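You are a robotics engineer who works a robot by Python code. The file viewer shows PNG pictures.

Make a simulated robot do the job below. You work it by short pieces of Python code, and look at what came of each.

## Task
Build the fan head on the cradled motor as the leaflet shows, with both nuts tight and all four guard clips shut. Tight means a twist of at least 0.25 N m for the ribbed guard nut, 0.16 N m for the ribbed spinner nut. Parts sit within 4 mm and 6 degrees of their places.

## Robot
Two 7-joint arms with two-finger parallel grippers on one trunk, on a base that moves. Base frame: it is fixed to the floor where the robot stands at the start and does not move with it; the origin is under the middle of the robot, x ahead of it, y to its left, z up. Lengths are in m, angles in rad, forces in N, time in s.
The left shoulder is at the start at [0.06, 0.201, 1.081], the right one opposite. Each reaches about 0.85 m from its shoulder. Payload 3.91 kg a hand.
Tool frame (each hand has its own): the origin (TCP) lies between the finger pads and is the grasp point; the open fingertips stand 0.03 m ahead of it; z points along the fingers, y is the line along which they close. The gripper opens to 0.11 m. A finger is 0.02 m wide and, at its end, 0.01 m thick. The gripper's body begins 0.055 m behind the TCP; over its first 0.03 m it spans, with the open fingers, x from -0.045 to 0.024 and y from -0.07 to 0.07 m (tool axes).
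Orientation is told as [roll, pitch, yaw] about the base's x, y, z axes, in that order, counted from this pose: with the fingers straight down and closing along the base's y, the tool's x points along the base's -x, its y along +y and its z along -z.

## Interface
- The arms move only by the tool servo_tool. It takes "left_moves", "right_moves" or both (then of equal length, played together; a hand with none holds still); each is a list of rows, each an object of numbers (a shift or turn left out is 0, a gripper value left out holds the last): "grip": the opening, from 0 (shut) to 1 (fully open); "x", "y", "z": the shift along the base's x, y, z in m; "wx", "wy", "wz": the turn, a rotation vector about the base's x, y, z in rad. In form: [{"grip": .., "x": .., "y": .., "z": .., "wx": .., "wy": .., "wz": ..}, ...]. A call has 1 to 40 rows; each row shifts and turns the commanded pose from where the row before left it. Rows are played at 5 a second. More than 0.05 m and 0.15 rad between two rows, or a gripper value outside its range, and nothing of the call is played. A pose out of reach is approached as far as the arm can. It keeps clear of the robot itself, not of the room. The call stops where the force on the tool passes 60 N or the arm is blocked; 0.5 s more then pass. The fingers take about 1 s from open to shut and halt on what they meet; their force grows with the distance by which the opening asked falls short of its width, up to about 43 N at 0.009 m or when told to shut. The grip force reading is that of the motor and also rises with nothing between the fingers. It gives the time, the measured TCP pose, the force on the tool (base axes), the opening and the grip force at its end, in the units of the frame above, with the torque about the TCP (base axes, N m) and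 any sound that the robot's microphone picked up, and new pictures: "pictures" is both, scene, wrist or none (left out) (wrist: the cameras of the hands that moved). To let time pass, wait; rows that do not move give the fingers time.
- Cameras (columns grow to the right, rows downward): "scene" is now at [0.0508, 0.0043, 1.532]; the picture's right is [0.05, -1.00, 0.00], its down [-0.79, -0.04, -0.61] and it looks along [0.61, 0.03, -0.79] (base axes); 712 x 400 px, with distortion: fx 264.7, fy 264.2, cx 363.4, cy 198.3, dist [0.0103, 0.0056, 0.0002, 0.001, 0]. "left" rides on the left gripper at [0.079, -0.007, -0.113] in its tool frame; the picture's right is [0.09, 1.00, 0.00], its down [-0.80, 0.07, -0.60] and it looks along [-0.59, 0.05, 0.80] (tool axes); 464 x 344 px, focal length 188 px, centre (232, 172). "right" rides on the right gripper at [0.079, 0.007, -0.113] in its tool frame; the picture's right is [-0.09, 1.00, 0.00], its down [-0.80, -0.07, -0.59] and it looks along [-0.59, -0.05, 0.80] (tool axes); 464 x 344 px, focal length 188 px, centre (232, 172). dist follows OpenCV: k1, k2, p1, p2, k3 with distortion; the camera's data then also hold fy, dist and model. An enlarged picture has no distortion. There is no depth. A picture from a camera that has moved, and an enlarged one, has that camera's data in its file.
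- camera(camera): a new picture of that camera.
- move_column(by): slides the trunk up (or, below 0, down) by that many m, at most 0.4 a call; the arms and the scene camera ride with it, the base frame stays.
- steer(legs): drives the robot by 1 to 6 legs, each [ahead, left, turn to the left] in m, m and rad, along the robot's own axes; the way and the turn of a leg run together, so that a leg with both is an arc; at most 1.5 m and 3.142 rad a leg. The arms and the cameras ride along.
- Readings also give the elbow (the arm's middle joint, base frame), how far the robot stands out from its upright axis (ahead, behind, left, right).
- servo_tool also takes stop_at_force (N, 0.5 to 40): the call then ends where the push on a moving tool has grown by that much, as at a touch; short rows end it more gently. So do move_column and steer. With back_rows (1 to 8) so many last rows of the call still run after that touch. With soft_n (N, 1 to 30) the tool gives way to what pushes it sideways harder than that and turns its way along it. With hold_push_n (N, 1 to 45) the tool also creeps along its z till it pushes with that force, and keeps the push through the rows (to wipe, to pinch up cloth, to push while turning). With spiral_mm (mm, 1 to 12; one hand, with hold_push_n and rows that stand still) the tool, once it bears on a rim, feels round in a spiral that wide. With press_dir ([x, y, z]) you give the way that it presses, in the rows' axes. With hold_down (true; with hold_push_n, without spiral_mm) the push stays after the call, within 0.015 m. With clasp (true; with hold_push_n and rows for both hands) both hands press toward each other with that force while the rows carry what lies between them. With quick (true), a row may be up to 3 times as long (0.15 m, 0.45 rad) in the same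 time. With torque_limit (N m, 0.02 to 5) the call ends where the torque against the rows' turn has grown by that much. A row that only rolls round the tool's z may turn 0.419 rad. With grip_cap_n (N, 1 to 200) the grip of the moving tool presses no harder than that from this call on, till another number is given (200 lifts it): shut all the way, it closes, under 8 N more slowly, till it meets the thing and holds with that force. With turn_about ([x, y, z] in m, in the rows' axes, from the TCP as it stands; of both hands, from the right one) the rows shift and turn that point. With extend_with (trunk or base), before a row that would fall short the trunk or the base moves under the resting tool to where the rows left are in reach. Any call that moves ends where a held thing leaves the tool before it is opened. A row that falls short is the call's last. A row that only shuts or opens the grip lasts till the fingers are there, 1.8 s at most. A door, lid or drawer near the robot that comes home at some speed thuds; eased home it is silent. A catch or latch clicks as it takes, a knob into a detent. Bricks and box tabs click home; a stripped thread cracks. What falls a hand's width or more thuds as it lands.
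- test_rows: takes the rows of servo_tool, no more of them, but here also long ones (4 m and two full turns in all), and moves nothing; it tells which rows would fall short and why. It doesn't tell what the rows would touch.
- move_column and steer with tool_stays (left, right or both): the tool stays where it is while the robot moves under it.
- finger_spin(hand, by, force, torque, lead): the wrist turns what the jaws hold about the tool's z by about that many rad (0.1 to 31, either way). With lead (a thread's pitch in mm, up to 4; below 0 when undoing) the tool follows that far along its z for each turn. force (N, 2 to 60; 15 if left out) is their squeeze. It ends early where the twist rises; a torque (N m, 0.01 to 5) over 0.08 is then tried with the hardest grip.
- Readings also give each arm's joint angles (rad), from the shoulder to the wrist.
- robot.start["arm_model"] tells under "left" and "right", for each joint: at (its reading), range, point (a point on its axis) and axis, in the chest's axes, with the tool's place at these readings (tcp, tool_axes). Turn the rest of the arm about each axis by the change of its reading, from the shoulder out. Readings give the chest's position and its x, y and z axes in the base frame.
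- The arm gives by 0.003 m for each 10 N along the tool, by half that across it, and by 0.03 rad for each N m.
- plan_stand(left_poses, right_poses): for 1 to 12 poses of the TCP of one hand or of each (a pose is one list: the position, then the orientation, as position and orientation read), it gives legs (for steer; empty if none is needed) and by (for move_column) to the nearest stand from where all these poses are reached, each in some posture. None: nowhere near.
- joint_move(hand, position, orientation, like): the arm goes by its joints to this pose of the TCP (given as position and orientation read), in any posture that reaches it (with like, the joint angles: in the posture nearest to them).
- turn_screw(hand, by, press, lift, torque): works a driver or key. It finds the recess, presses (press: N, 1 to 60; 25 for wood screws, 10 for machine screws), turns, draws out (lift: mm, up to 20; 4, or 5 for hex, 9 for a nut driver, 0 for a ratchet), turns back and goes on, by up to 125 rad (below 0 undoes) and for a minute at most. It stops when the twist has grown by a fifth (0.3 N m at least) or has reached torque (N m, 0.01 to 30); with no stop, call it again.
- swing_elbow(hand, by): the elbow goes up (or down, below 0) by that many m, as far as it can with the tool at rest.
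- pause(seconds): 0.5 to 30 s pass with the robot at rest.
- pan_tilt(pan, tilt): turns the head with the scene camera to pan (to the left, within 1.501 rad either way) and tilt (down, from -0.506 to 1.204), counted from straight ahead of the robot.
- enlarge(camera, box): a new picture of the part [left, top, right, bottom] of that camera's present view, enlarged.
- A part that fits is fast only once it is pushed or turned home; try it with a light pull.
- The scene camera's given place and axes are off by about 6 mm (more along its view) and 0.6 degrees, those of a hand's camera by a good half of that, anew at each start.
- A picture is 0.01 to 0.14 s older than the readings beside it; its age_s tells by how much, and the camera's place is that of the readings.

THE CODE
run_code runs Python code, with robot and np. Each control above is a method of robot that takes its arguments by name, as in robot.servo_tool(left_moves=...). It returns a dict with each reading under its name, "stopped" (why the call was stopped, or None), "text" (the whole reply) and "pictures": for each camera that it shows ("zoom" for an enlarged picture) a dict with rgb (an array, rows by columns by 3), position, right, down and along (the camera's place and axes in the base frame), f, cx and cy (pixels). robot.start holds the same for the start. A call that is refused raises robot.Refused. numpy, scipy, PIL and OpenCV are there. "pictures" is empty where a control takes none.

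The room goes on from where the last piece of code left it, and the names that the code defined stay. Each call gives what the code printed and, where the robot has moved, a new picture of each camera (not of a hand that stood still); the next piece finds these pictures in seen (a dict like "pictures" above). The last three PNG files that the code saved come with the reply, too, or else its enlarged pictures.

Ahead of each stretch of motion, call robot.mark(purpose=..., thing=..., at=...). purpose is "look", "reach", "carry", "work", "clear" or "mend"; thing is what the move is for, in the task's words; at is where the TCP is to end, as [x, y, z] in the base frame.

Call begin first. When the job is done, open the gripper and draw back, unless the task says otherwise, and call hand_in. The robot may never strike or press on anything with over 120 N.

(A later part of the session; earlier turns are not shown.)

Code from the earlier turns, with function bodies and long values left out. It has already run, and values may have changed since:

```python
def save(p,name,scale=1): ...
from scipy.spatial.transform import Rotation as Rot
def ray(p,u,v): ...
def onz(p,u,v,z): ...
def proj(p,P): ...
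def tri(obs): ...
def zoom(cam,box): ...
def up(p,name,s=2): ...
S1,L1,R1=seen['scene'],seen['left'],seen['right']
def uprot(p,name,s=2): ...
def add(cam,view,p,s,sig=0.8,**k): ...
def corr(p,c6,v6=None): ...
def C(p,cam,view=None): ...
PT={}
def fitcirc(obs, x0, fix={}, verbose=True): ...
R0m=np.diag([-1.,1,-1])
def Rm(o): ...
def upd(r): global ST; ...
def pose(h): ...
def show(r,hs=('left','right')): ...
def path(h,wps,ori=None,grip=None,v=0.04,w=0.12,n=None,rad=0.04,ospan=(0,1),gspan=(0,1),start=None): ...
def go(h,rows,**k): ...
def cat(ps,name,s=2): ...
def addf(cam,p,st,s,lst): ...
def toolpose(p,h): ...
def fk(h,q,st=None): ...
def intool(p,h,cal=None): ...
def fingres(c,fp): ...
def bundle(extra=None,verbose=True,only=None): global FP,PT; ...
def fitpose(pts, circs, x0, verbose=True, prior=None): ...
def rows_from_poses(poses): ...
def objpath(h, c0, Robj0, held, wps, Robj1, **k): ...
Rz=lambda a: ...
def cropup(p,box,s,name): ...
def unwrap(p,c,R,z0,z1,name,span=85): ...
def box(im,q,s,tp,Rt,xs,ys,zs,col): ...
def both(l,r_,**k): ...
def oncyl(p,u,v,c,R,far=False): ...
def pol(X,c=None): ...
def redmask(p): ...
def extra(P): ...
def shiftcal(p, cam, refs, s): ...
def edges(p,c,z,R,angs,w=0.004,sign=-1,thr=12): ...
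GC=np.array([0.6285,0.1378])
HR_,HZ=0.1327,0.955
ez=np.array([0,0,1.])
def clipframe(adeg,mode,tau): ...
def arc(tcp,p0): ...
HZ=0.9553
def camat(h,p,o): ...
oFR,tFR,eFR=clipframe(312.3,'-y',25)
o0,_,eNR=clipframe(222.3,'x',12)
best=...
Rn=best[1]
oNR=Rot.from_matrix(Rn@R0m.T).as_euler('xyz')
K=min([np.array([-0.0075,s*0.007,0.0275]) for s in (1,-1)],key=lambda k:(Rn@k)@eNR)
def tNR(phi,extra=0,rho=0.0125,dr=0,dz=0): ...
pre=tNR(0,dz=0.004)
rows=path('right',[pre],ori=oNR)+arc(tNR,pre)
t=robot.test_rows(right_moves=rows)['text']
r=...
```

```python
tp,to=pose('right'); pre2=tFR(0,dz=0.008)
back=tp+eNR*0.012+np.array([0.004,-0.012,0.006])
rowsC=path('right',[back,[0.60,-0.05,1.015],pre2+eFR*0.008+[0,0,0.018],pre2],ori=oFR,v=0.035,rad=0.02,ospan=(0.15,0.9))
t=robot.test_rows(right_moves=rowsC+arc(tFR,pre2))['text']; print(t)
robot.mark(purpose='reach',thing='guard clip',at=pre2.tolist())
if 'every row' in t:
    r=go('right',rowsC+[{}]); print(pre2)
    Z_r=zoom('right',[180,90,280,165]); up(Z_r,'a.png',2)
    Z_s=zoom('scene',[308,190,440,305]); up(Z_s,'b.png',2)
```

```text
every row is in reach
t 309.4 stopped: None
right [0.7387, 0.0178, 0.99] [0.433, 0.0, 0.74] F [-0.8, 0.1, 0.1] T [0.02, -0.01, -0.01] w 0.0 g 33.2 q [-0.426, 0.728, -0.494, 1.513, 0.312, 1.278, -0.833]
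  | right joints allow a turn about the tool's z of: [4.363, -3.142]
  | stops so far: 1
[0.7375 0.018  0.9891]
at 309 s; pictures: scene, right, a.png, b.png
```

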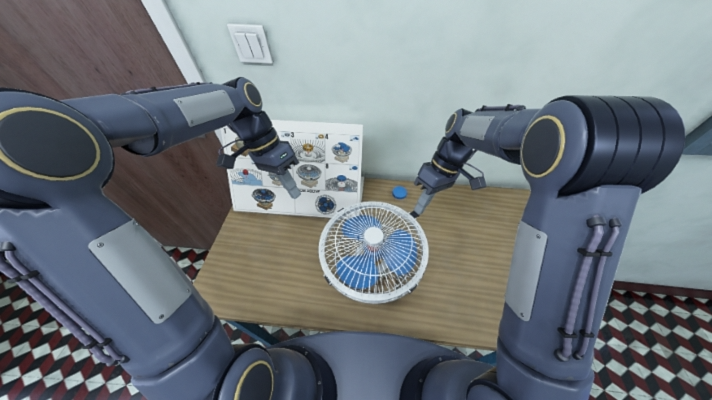

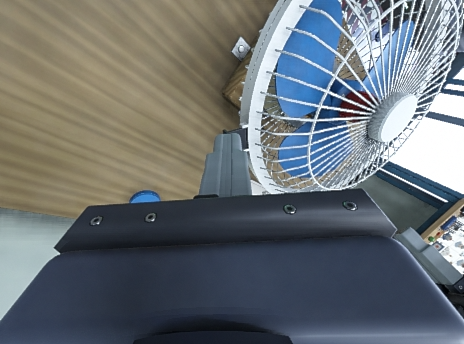

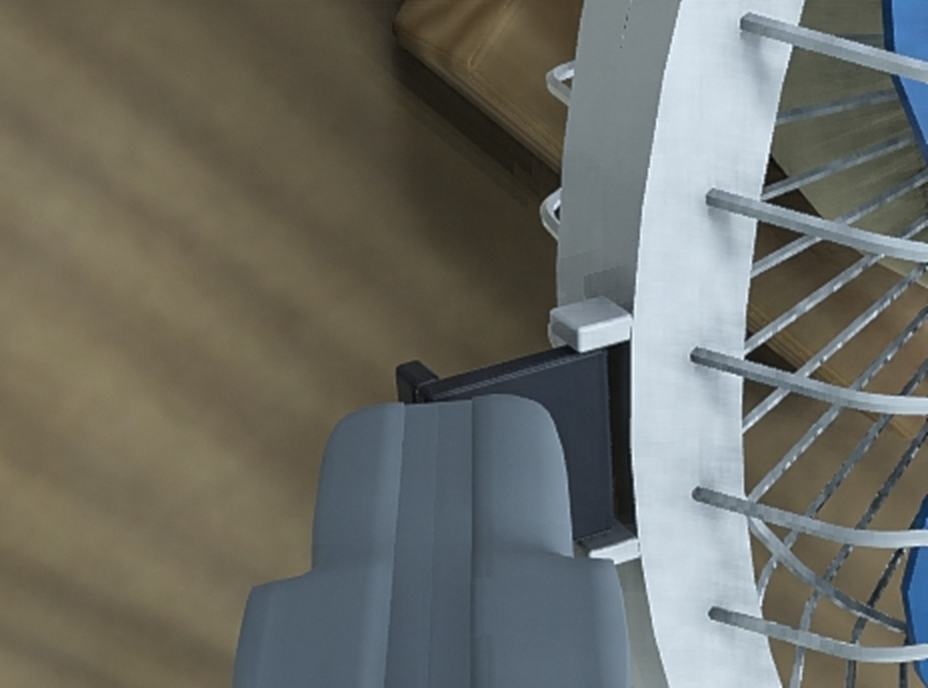

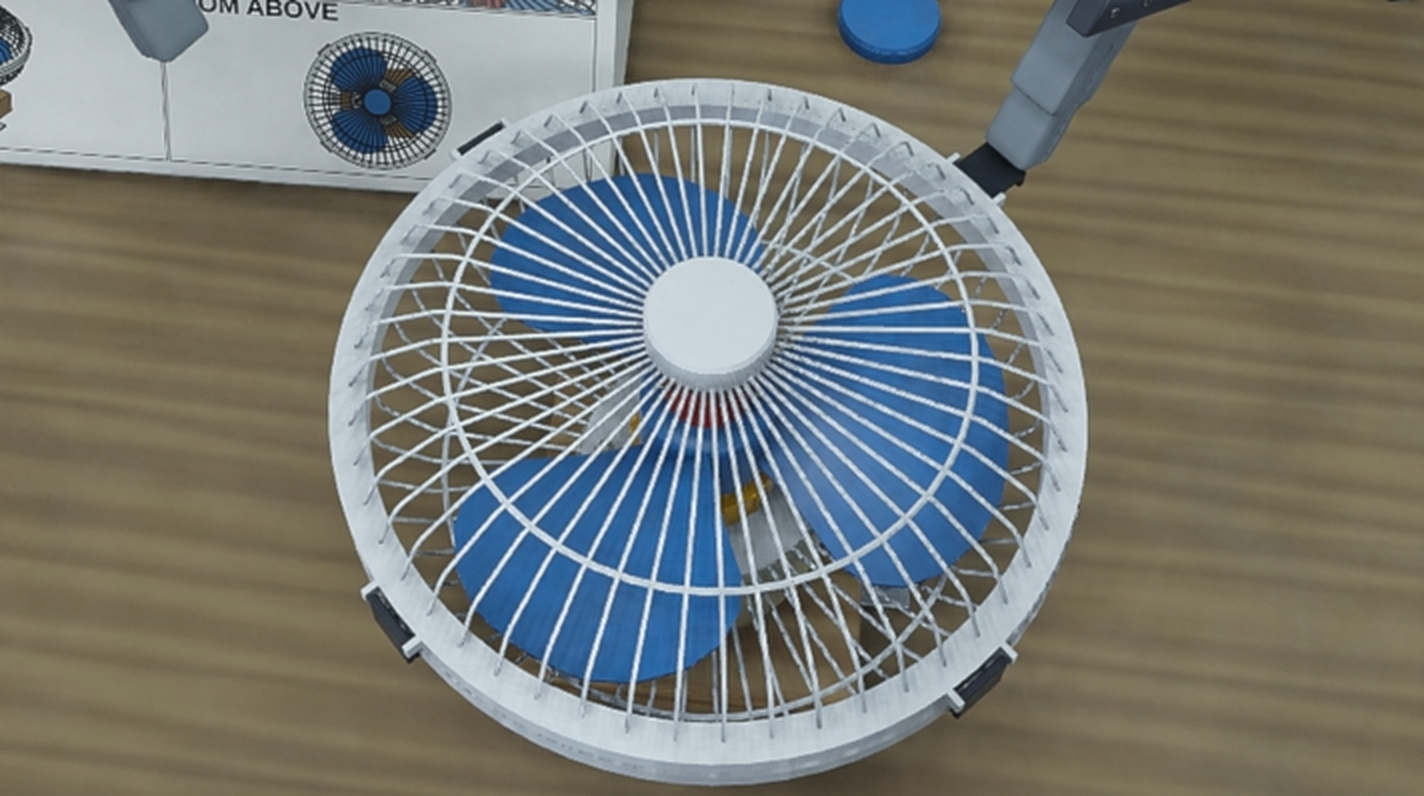

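```python
tp,to=pose('right')
robot.mark(purpose='work',thing='guard clip',at=tFR(90).tolist())
r=go('right',arc(tFR,tp)+[{}],stop_at_force=18); print(tFR(90))
Z_r=zoom('right',[180,90,280,165]); up(Z_r,'a.png',2)
Z_s=zoom('scene',[308,178,440,305]); up(Z_s,'b.png',2)
CP=PT['cap']; print(CP,proj(C(Z_s,'scene'),CP)*2)
```

```text
t 312.3 stopped: None
right [0.7299, 0.024, 0.9623] [0.428, -0.001, 0.741] F [1.7, -2.8, 1.6] T [-0.02, -0.01, 0.01] w 0.0 g 33.3 q [-0.436, 0.759, -0.503, 1.569, 0.342, 1.197, -0.862]
  | right joints allow a turn about the tool's z of: [4.363, -3.142]
  | heard: click
  | stops so far: 1
[0.7326 0.0234 0.9633]
[0.9187 0.051  0.8122] [[873.3824  84.6958]]
at 312 s; pictures: scene, right, a.png, b.png
```

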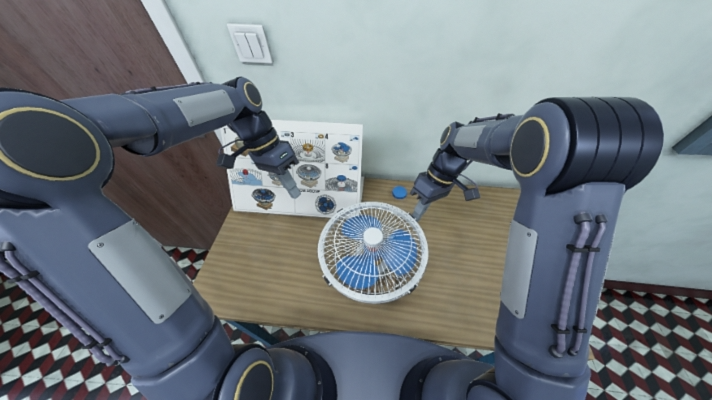

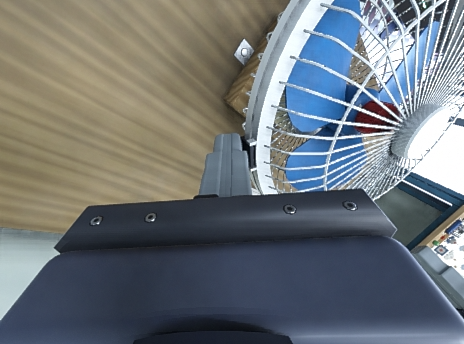

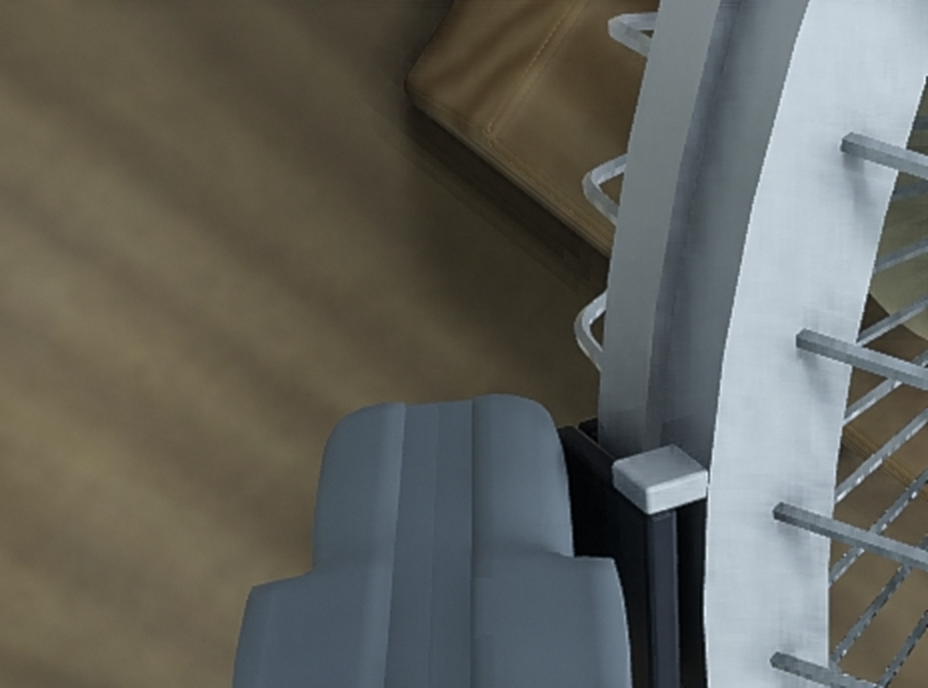

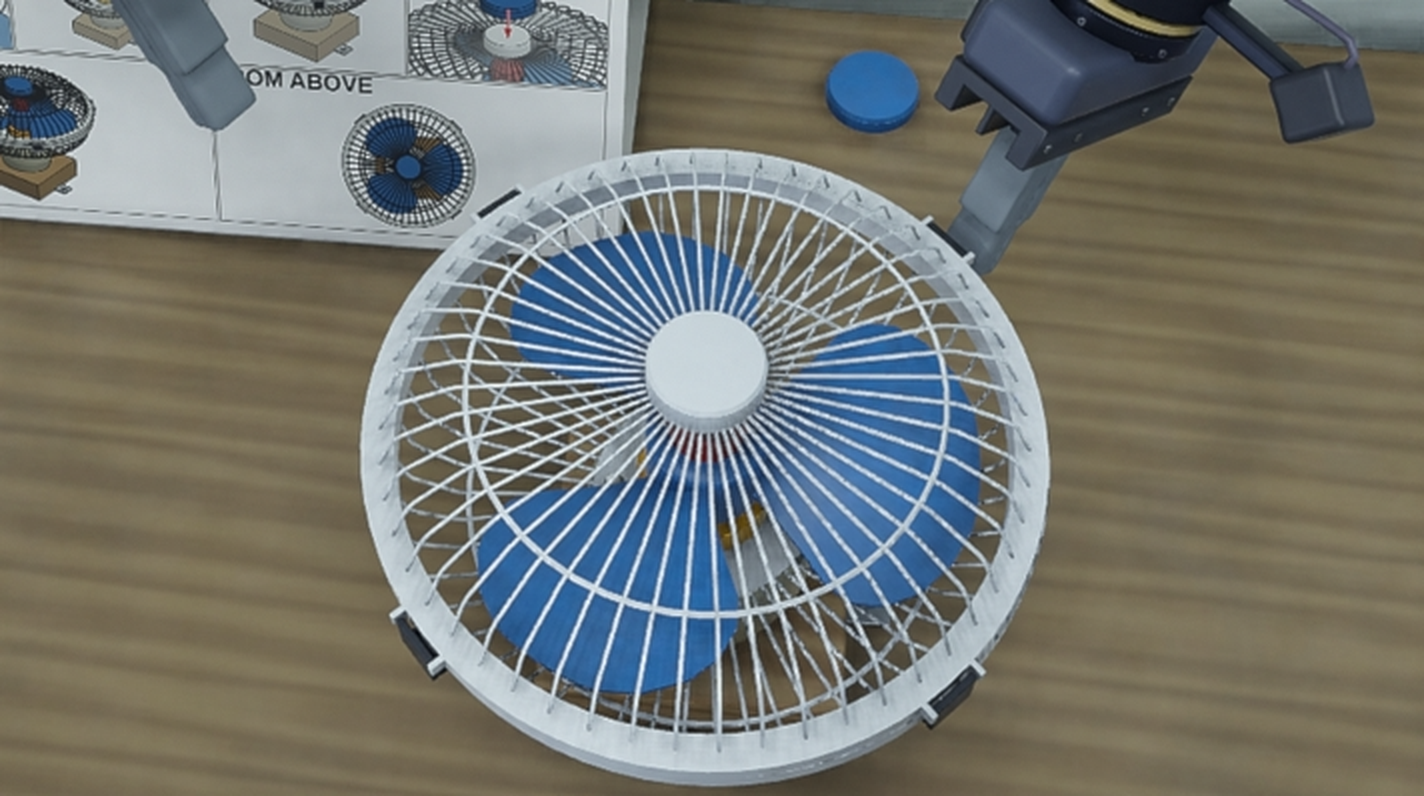

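```python
print('wall foot',onz(C(S1,'scene','S1'),600,291,0))
tp,to=pose('right')
rows=path('right',[tp+eFR*0.04+[0,0,0.006],[CP[0]-0.02,CP[1]-0.005,0.945],[CP[0],CP[1],0.872]],ori=[0,0,0.3],v=0.03,rad=0.035,ospan=(0.12,0.85))
for i,x in enumerate(rows):
    if i>=3: x['grip']=float(min(0.63,0.63*(i-2)/4))
t=robot.test_rows(right_moves=rows+[dict(z=-0.038)])['text']; print(len(rows),t)
robot.mark(purpose='reach',thing='cap',at=[CP[0],CP[1],0.872])
if 'every row' in t:
    r=go('right',rows+[{}])
    Z_r=zoom('right',[180,90,280,165]); up(Z_r,'a.png',2)
    K_s=zoom('scene',[352,220,396,254]); up(K_s,'b.png',1)
    K_l=zoom('left',[80,100,150,152]); up(K_l,'c.png',2)
```

```text
wall foot [ 0.9155 -1.1579  0.    ]
12 every row is in reach
t 315.3 stopped: None
right [0.9183, 0.0516, 0.8717] [0.005, 0.0, 0.298] F [-0.1, -0.1, -0.2] T [-0.01, 0.01, 0.02] w 0.0694 g 0.1 q [-0.415, 1.328, -0.66, 0.82, 0.326, 1.154, -0.241]
  | right joints allow a turn about the tool's z of: [3.491, -2.967]
  | stops so far: 1
at 315 s; pictures: scene, right, a.png, b.png, c.png
```

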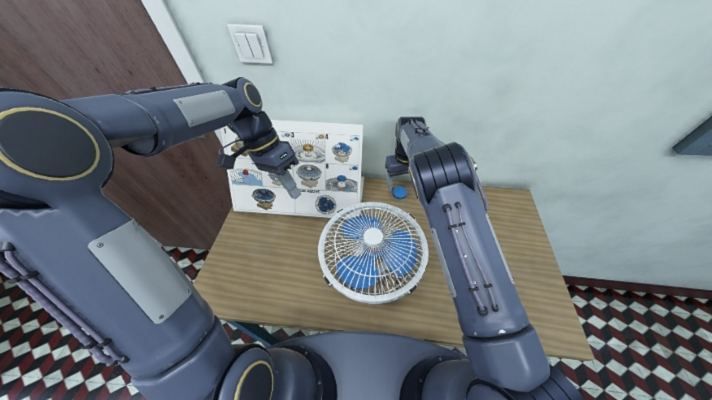

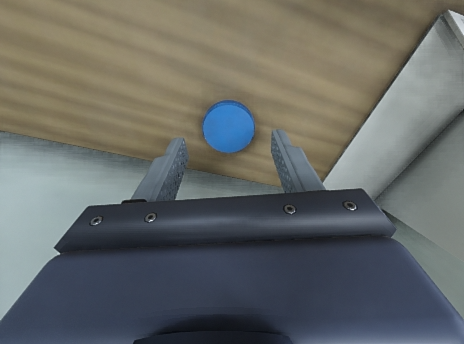

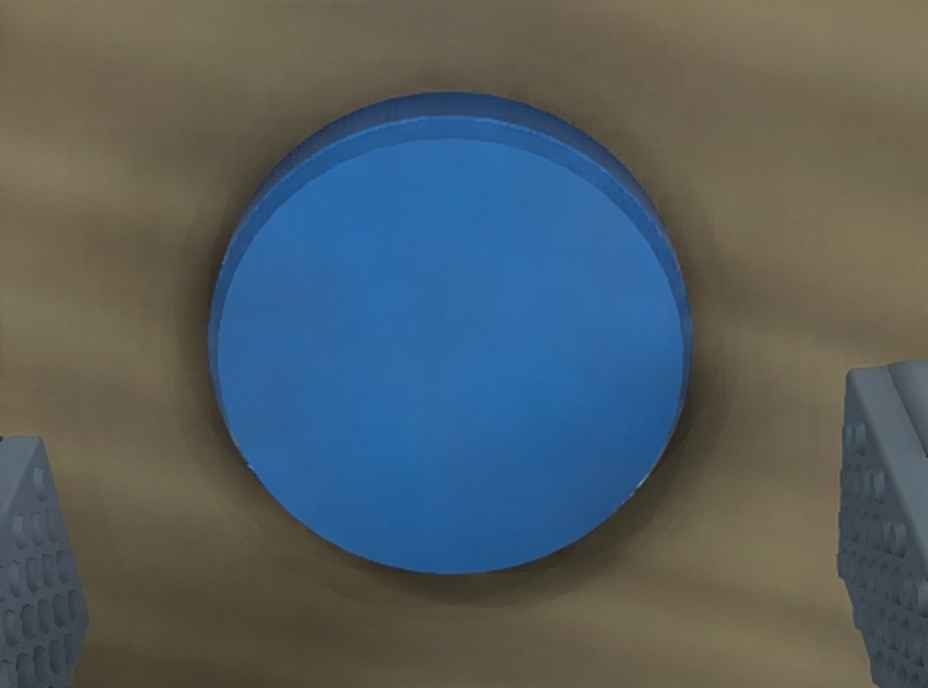

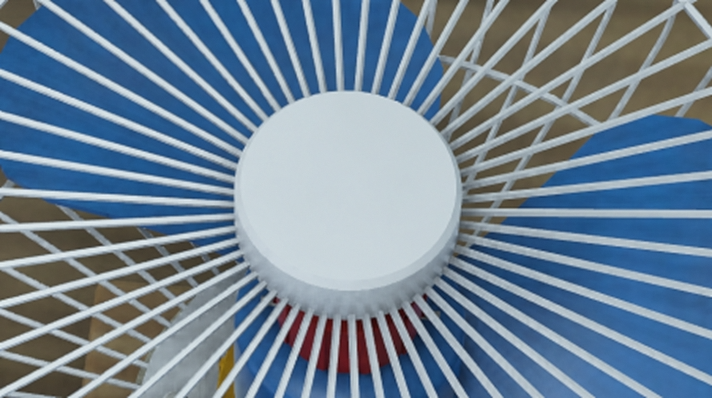

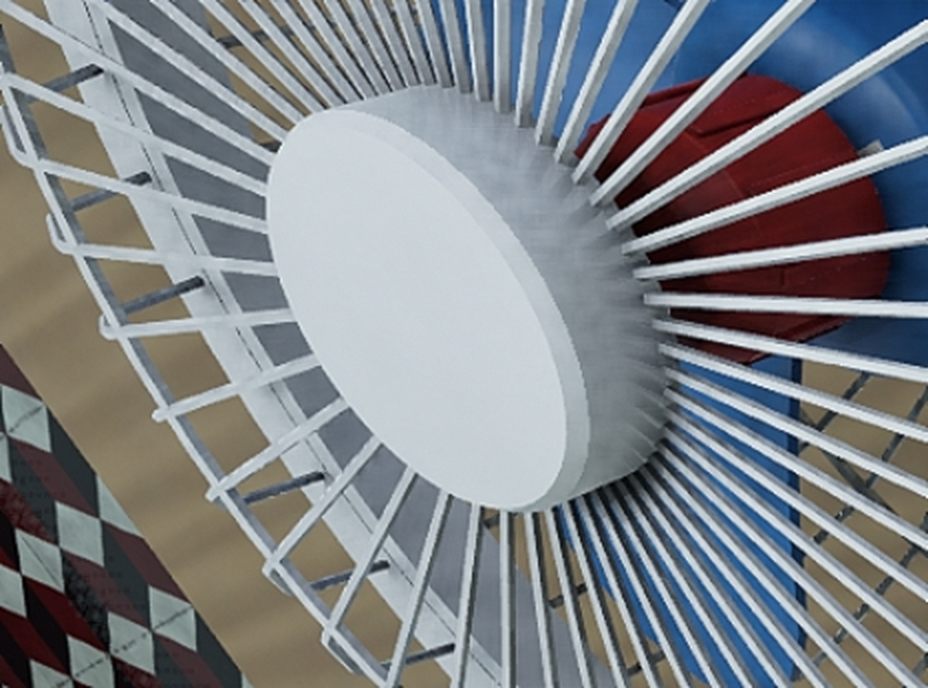

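```python
q=intool(Z_r,'right'); tp,to=pose('right'); tp2,_=toolpose(Z_r,'right'); zt=(tp[2]+tp2[2])/2-CP[2]
y=fitcirc([(q,2,[(218,350),(684,350),(450,138),(455,574),(290,520),(610,518),(280,205),(620,205)])],[0,0,zt,0.024],{2:zt})
yb=fitcirc([(q,2,[(450,91),(330,128),(570,128)])],[0,0,zt+0.01,0.0253],{0:y[0],1:y[1],3:y[3]+0.0012})
ks,kl=C(K_s,'scene'),C(K_l,'left')
KN=fitcirc([(ks,1,[(239,185),(457,185),(345,91),(348,278)]),(kl,2,[(267,205),(320,112),(567,435),(520,511),(470,205),(350,405)])],[0.6285,0.138,1.003,0.021])
d=Rm(to)@np.array([y[0],y[1],zt-0.0222]); print(d)
robot.mark(purpose='reach',thing='cap',at=(tp+d).tolist())
r=go('right',path('right',[tp+d],v=0.006,ori=[0,0,0.3]),stop_at_force=3)
if r['stopped'] is None: r=go('right',[dict(grip=0.52),dict(grip=0.0),{}])
Z_r=zoom('right',[180,110,280,185]); up(Z_r,'a.png',2)
```

```text
[-0.0008 -0.0005  0.0594  0.0247] rms mm 0.21
[-0.0008 -0.0005  0.0694  0.0259] rms mm 0.26
[0.6274 0.1407 1.0057 0.021 ] rms mm 0.58
[ 0.0009 -0.0001 -0.0372]
t 317.8 stopped: None
right [0.9182, 0.0533, 0.835] [-0.004, 0.002, 0.296] F [-0.2, -0.4, 0.2] T [0.01, -0.02, 0.0] w 0.0694 g 0.1 q [-0.391, 1.395, -0.648, 0.796, 0.325, 1.108, -0.232]
  | right joints allow a turn about the tool's z of: [3.491, -2.967]
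  | stops so far: 1
t 319.1 stopped: None
right [0.9184, 0.0529, 0.8353] [-0.002, 0.0, 0.299] F [0.1, 0.1, 0.1] T [0.0, -0.01, 0.0] w 0.0501 g 42.6 q [-0.389, 1.391, -0.644, 0.799, 0.326, 1.105, -0.236]
  | right joints allow a turn about the tool's z of: [3.491, -2.967]
  | stops so far: 1
at 319 s; pictures: scene, right, a.png
```

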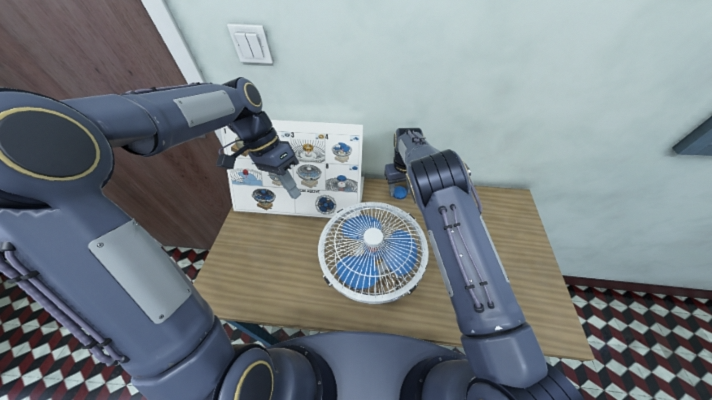

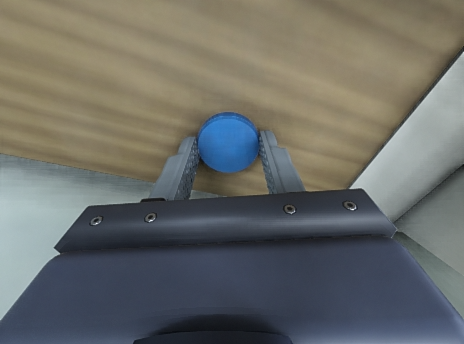

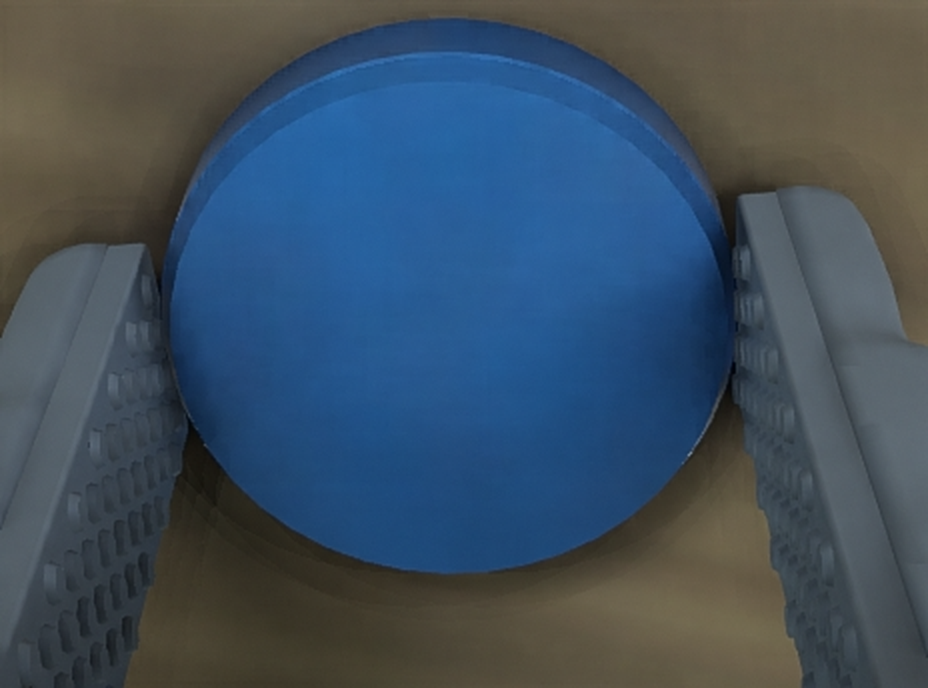

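```python
q=intool(Z_r,'right'); tp,to=pose('right')
capr=[(170,320),(729,315),(450,82),(450,573),(260,505),(650,498),(250,160),(650,160)]
y=fitcirc([(q,2,capr)],[0,0,0.023,0.0247],{3:0.0247})
kn=fitcirc([(ks,1,[(239,185),(457,185),(345,91),(348,278)])],[0.6285,0.138,1.003,0.021],{2:1.004})
tgt=np.array([kn[0],kn[1],1.043])-Rm([0,0,0.3])@np.array([y[0],y[1],0]); print(tgt)
robot.mark(purpose='carry',thing='cap',at=tgt.tolist())
rows=path('right',[[tp[0]-0.003,tp[1],0.92],[0.81,0.085,1.065],[tgt[0]+0.012,tgt[1]-0.004,1.065],tgt],ori=[0,0,0.3],v=0.035,rad=0.05)
t=robot.test_rows(right_moves=rows)['text']; print(len(rows),t)
if 'every row' in t:
    r=go('right',rows+[{}])
    Z_r=zoom('right',[170,85,290,180]); up(Z_r,'a.png',3)
    K_s=zoom('scene',[352,216,396,254]); up(K_s,'b.png',1)
    K_l=zoom('left',[70,95,150,155]); up(K_l,'c.png',3)
```

```text
[-0.0002  0.      0.0242  0.0247] rms mm 0.13
[0.6291 0.1403 1.004  0.0208] rms mm 0.22
[0.6289 0.1402 1.043 ]
16 every row is in reach
t 323.2 stopped: None
right [0.6308, 0.138, 1.0448] [-0.002, 0.0, 0.299] F [0.0, 0.3, 0.3] T [-0.01, 0.01, 0.04] w 0.0501 g 42.7 q [-1.306, 0.628, -0.831, 1.829, 0.169, 1.052, 0.138]
  | right joints allow a turn about the tool's z of: [3.665, -3.665]
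  | stops so far: 1
at 323 s; pictures: scene, right, a.png, b.png, c.png
```

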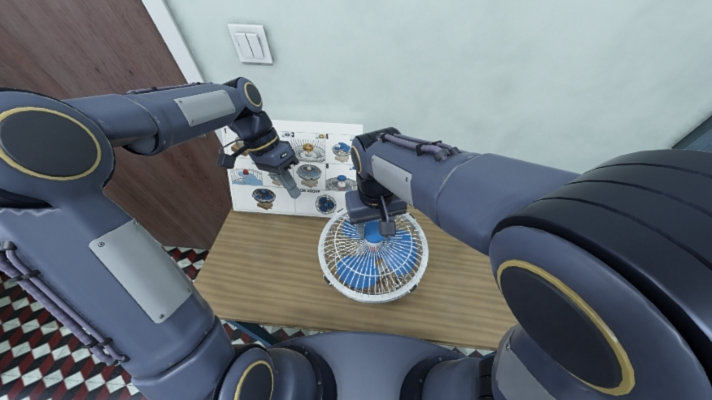

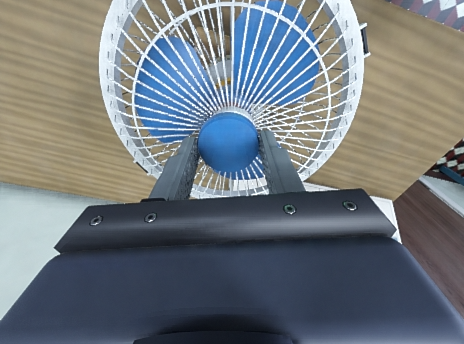

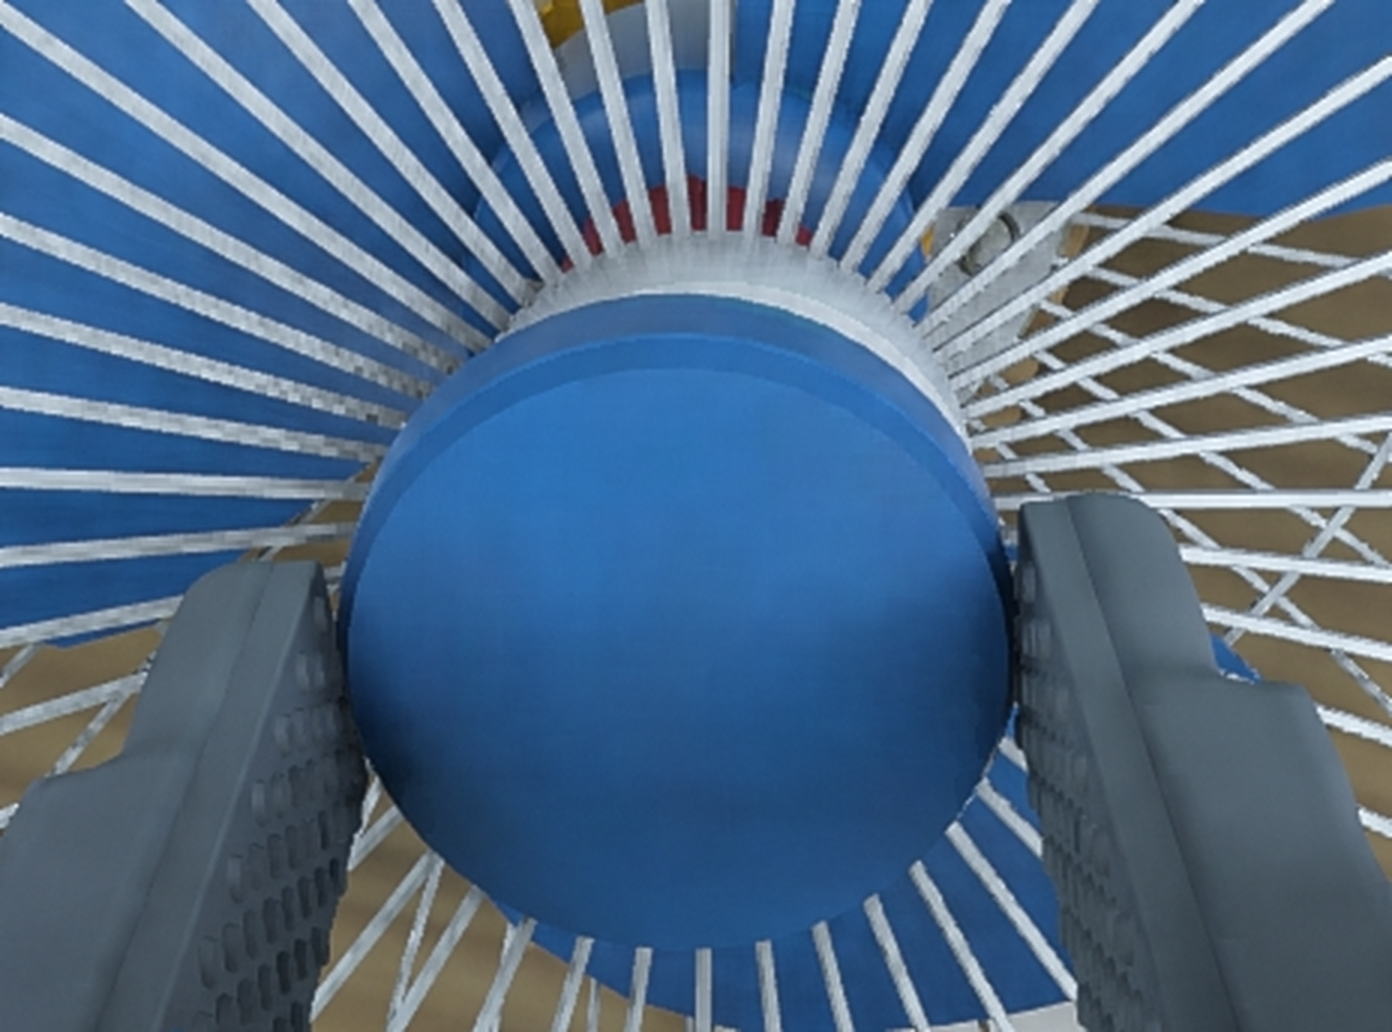

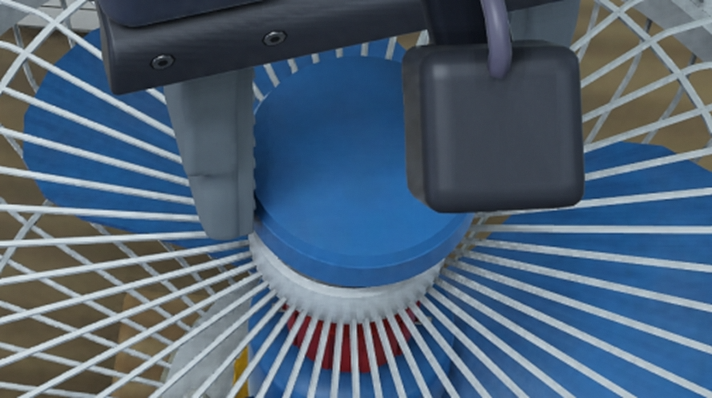

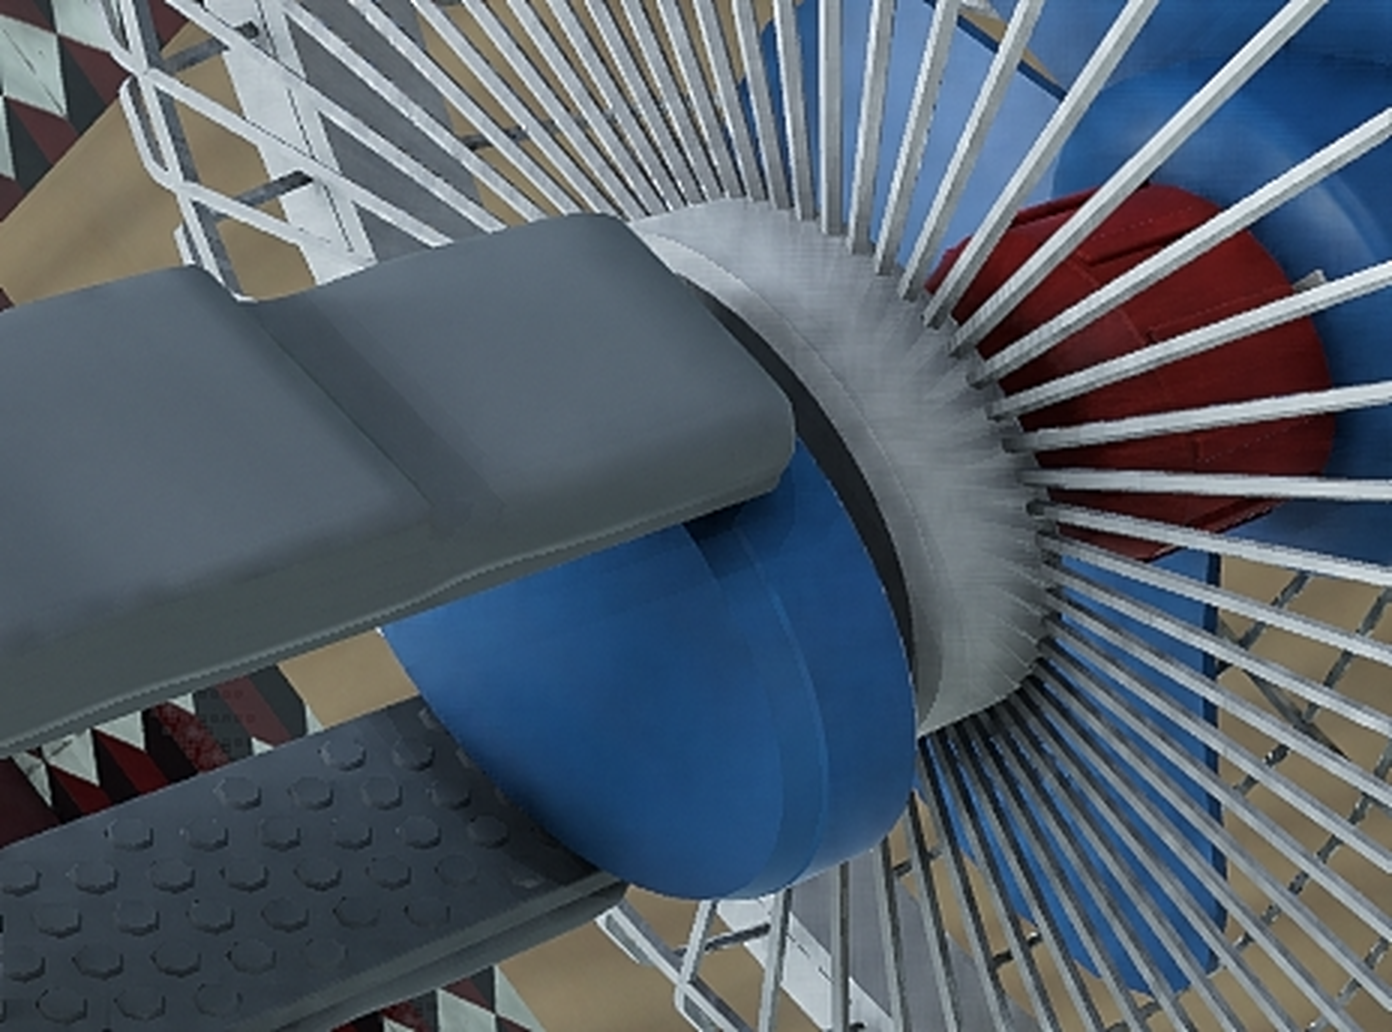

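```python
zr,kl2,ks2=C(Z_r,'right'),C(K_l,'left'),C(K_s,'scene')
knob=[(zr,3,.022,-0.001,[(700,283),(850,322),(960,420),(590,297)]),(kl2,3,.022,-0.001,[(640,230),(760,291),(860,410),(942,650)]),(kl2,3,.021,0,[(720,297),(850,455),(910,620)]),
      (kl,2,.021,0,[(267,205),(320,112),(567,435),(520,511),(470,205),(350,405)]),(ks,1,.021,0,[(239,185),(457,185),(345,91),(348,278)])]
lev=lambda x:x[3:]*1e4
ck,_=fitpose([],knob,[0.629,0.14,1.004,0,0,0],prior=lev)
cc,_=fitpose([],[(zr,3,.0247,0,[(348,665),(1008,665),(680,368),(680,948),(450,870),(910,870)]),(kl2,3,.0247,0,[(385,630),(490,775),(680,896),(781,780),(720,590)]),(ks2,1,.0247,0,[(256,160),(362,264),(340,56)])],[0.63,0.138,1.02,0,0,0],prior=lev)
print('offset',cc-ck,toolpose(Z_r,'right'))
# wires meet on the axis: intersect them in the right picture
W=[((0,25),(470,345)),((0,400),(380,440)),((130,0),(500,325)),((520,0),(615,255)),((718,0),(718,232)),((995,0),(845,270)),((1330,0),(915,335)),((1392,265),(970,415)),((1392,500),(1000,500)),((0,557),(350,535)),((703,1030),(703,950)),((1060,1000),(950,830))]
A=[];b=[]
for p0,p1 in W:
    d=np.subtract(p1,p0); n=np.array([-d[1],d[0]])/np.linalg.norm(d); A.append(n); b.append(n@p0)
uv=np.linalg.lstsq(np.array(A),np.array(b),rcond=None)[0]; print(uv,onz(zr,uv[0]/3,uv[1]/3,ck[2]-0.011))
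```

```text
centre [0.6278 0.1404 1.0055] euler deg [-0.  0.  0.] axis [0. 0. 1.] rms 0.48
centre [0.6307 0.138  1.0213] euler deg [ 0. -0. -0.] axis [-0. -0.  1.] rms 0.55
offset [ 0.003  -0.0023  0.0158] (array([0.6313, 0.1387, 1.0444]), array([-0.0016,  0.0007,  0.2988]))
[713.4221 499.9079] [0.6275 0.1405 0.9945]
at 323 s; pictures: none, as the robot has not moved
```

```python
robot.mark(purpose='carry',thing='cap',at=[0.628,0.1403,1.031])
rows=[dict(x=-0.0026,y=0.002,z=-0.001),dict(z=-0.001)]+[dict(z=-0.0012)]*14
r=go('right',rows,stop_at_force=8)
Z_r=zoom('right',[170,85,290,180]); up(Z_r,'a.png',2)
K_l=zoom('left',[70,95,150,155]); up(K_l,'c.png',3)
```

```text
t 326.7 stopped: stopped in row 15 (right hand): the force on the tool changed by as much as was asked; the commanded pose now lies on the row's line, as far along as the tool got
right [0.6279, 0.1406, 1.0312] [-0.004, 0.002, 0.299] F [-0.3, -1.7, 2.5] T [-0.05, 0.03, -0.03] w 0.0501 g 42.7 q [-1.295, 0.648, -0.813, 1.854, 0.18, 1.012, 0.138]
  | right joints allow a turn about the tool's z of: [3.665, -4.363]
  | heard: snap
  | stops so far: 1
  | stopped in row 15 (right hand): the force on the tool changed by as much as was asked; the commanded pose now lies on the row's line, as far along as the tool got
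at 327 s; pictures: scene, right, a.png, c.png
```

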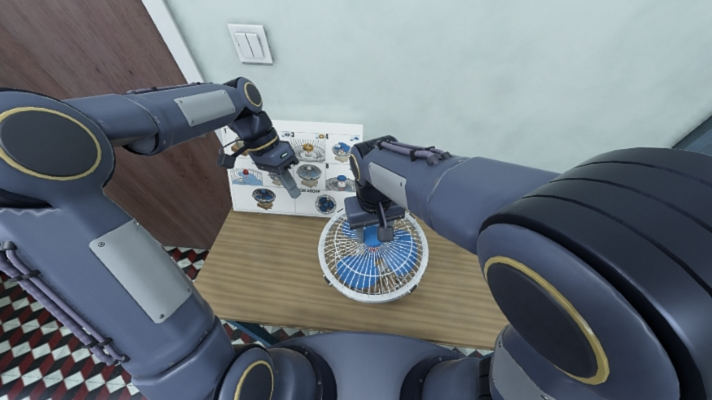

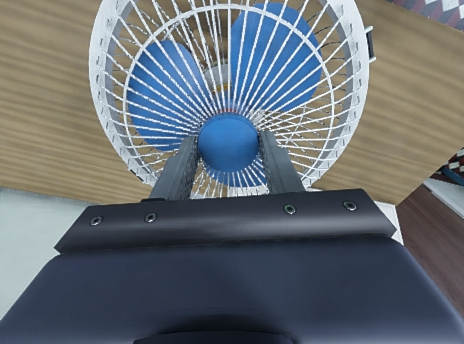

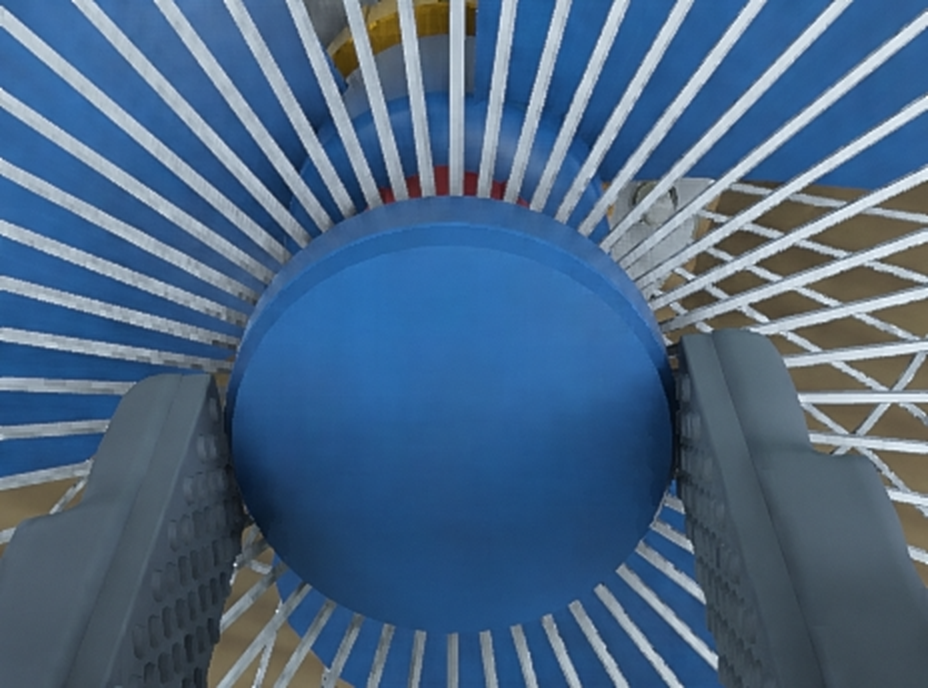

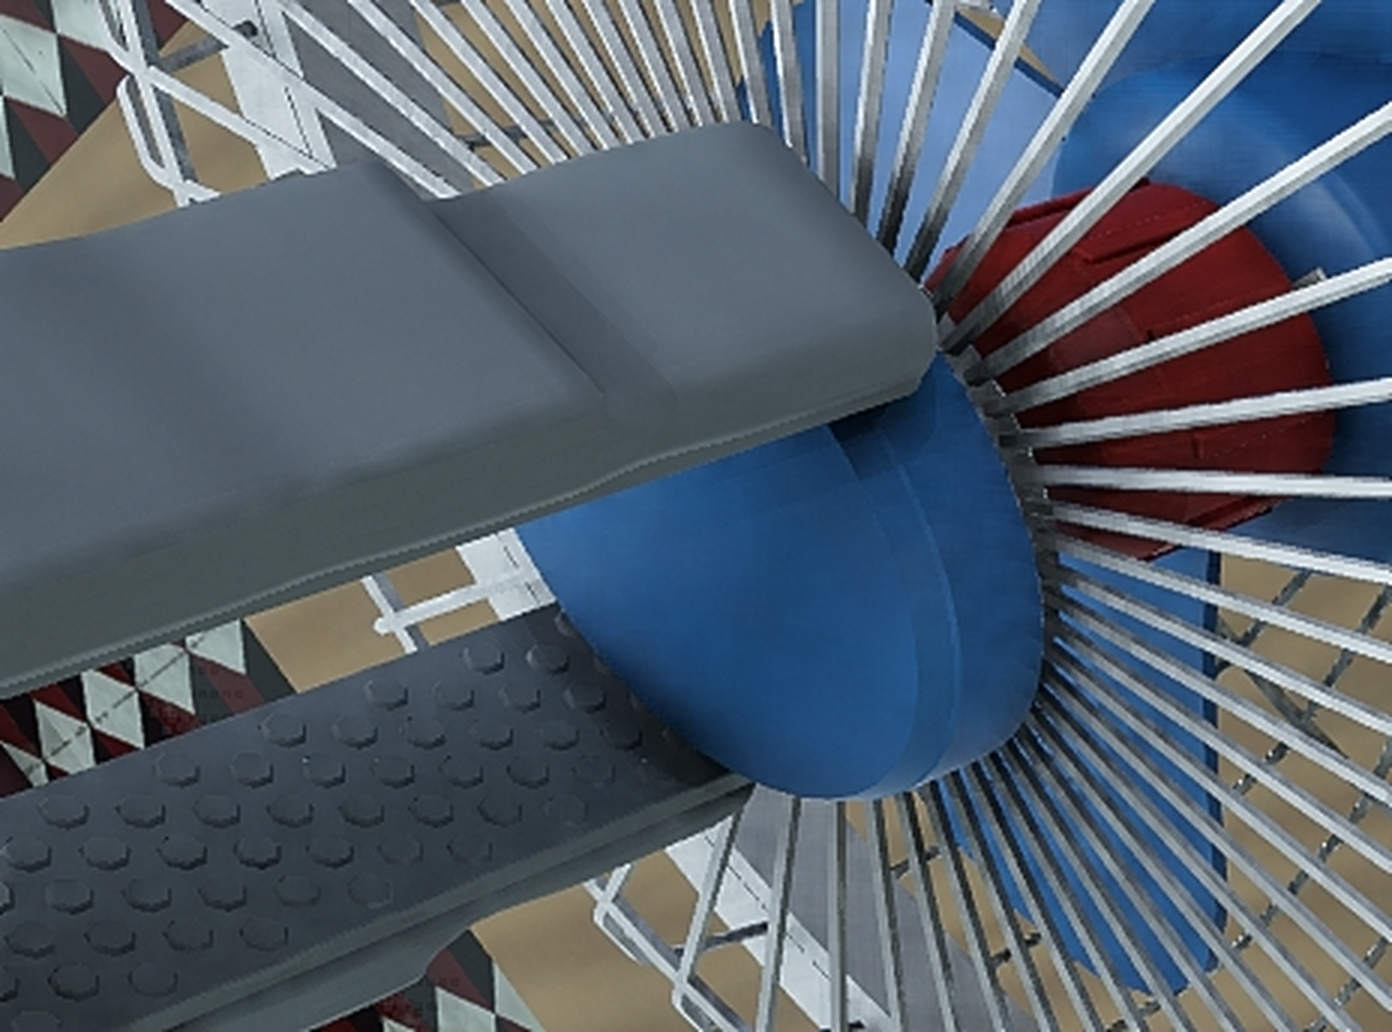

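```python
tp,to=pose('right')
robot.mark(purpose='clear',thing='cap',at=[0.66,-0.12,1.12])
rr_=[dict(grip=0.62),{}]+path('right',[[tp[0],tp[1],1.095],[0.66,-0.12,1.12]],ori=[0,0,0.3],v=0.035,rad=0.03)
for i,x in enumerate(rr_):
    if i>=6: x['grip']=float(min(1,0.62+0.1*(i-5)))
ll_=[{},{}]+path('left',[[0.68,0.40,1.12]],ori=[-0.2,0,-0.45],grip=1.0,n=len(rr_)-2)
t=robot.test_rows(left_moves=ll_,right_moves=rr_)['text']; print(t)
if 'every row' in t:
    r=both(ll_,rr_)
    F_s=zoom('scene',[308,190,440,308]); up(F_s,'a.png',2)
```

```text
every row is in reach
t 331.3 stopped: None
left [0.6803, 0.3997, 1.1209] [-0.196, -0.001, -0.455] F [0.1, 0.5, 0.3] T [-0.02, -0.01, -0.02] w 0.1082 g 0.0 q [-0.023, 0.183, -0.051, 1.628, -0.166, 1.414, -0.433]
right [0.6578, -0.1208, 1.1185] [0.004, 0.0, 0.299] F [0.4, -0.7, -0.7] T [-0.02, 0.02, -0.01] w 0.11 g 0.0 q [-1.066, 0.173, -1.105, 1.773, -0.199, 1.283, -0.278]
  | left joints allow a turn about the tool's z of: [2.618, -3.491]
  | right joints allow a turn about the tool's z of: [4.538, -2.793]
  | stops so far: 1
at 331 s; pictures: scene, right, left, a.png
```

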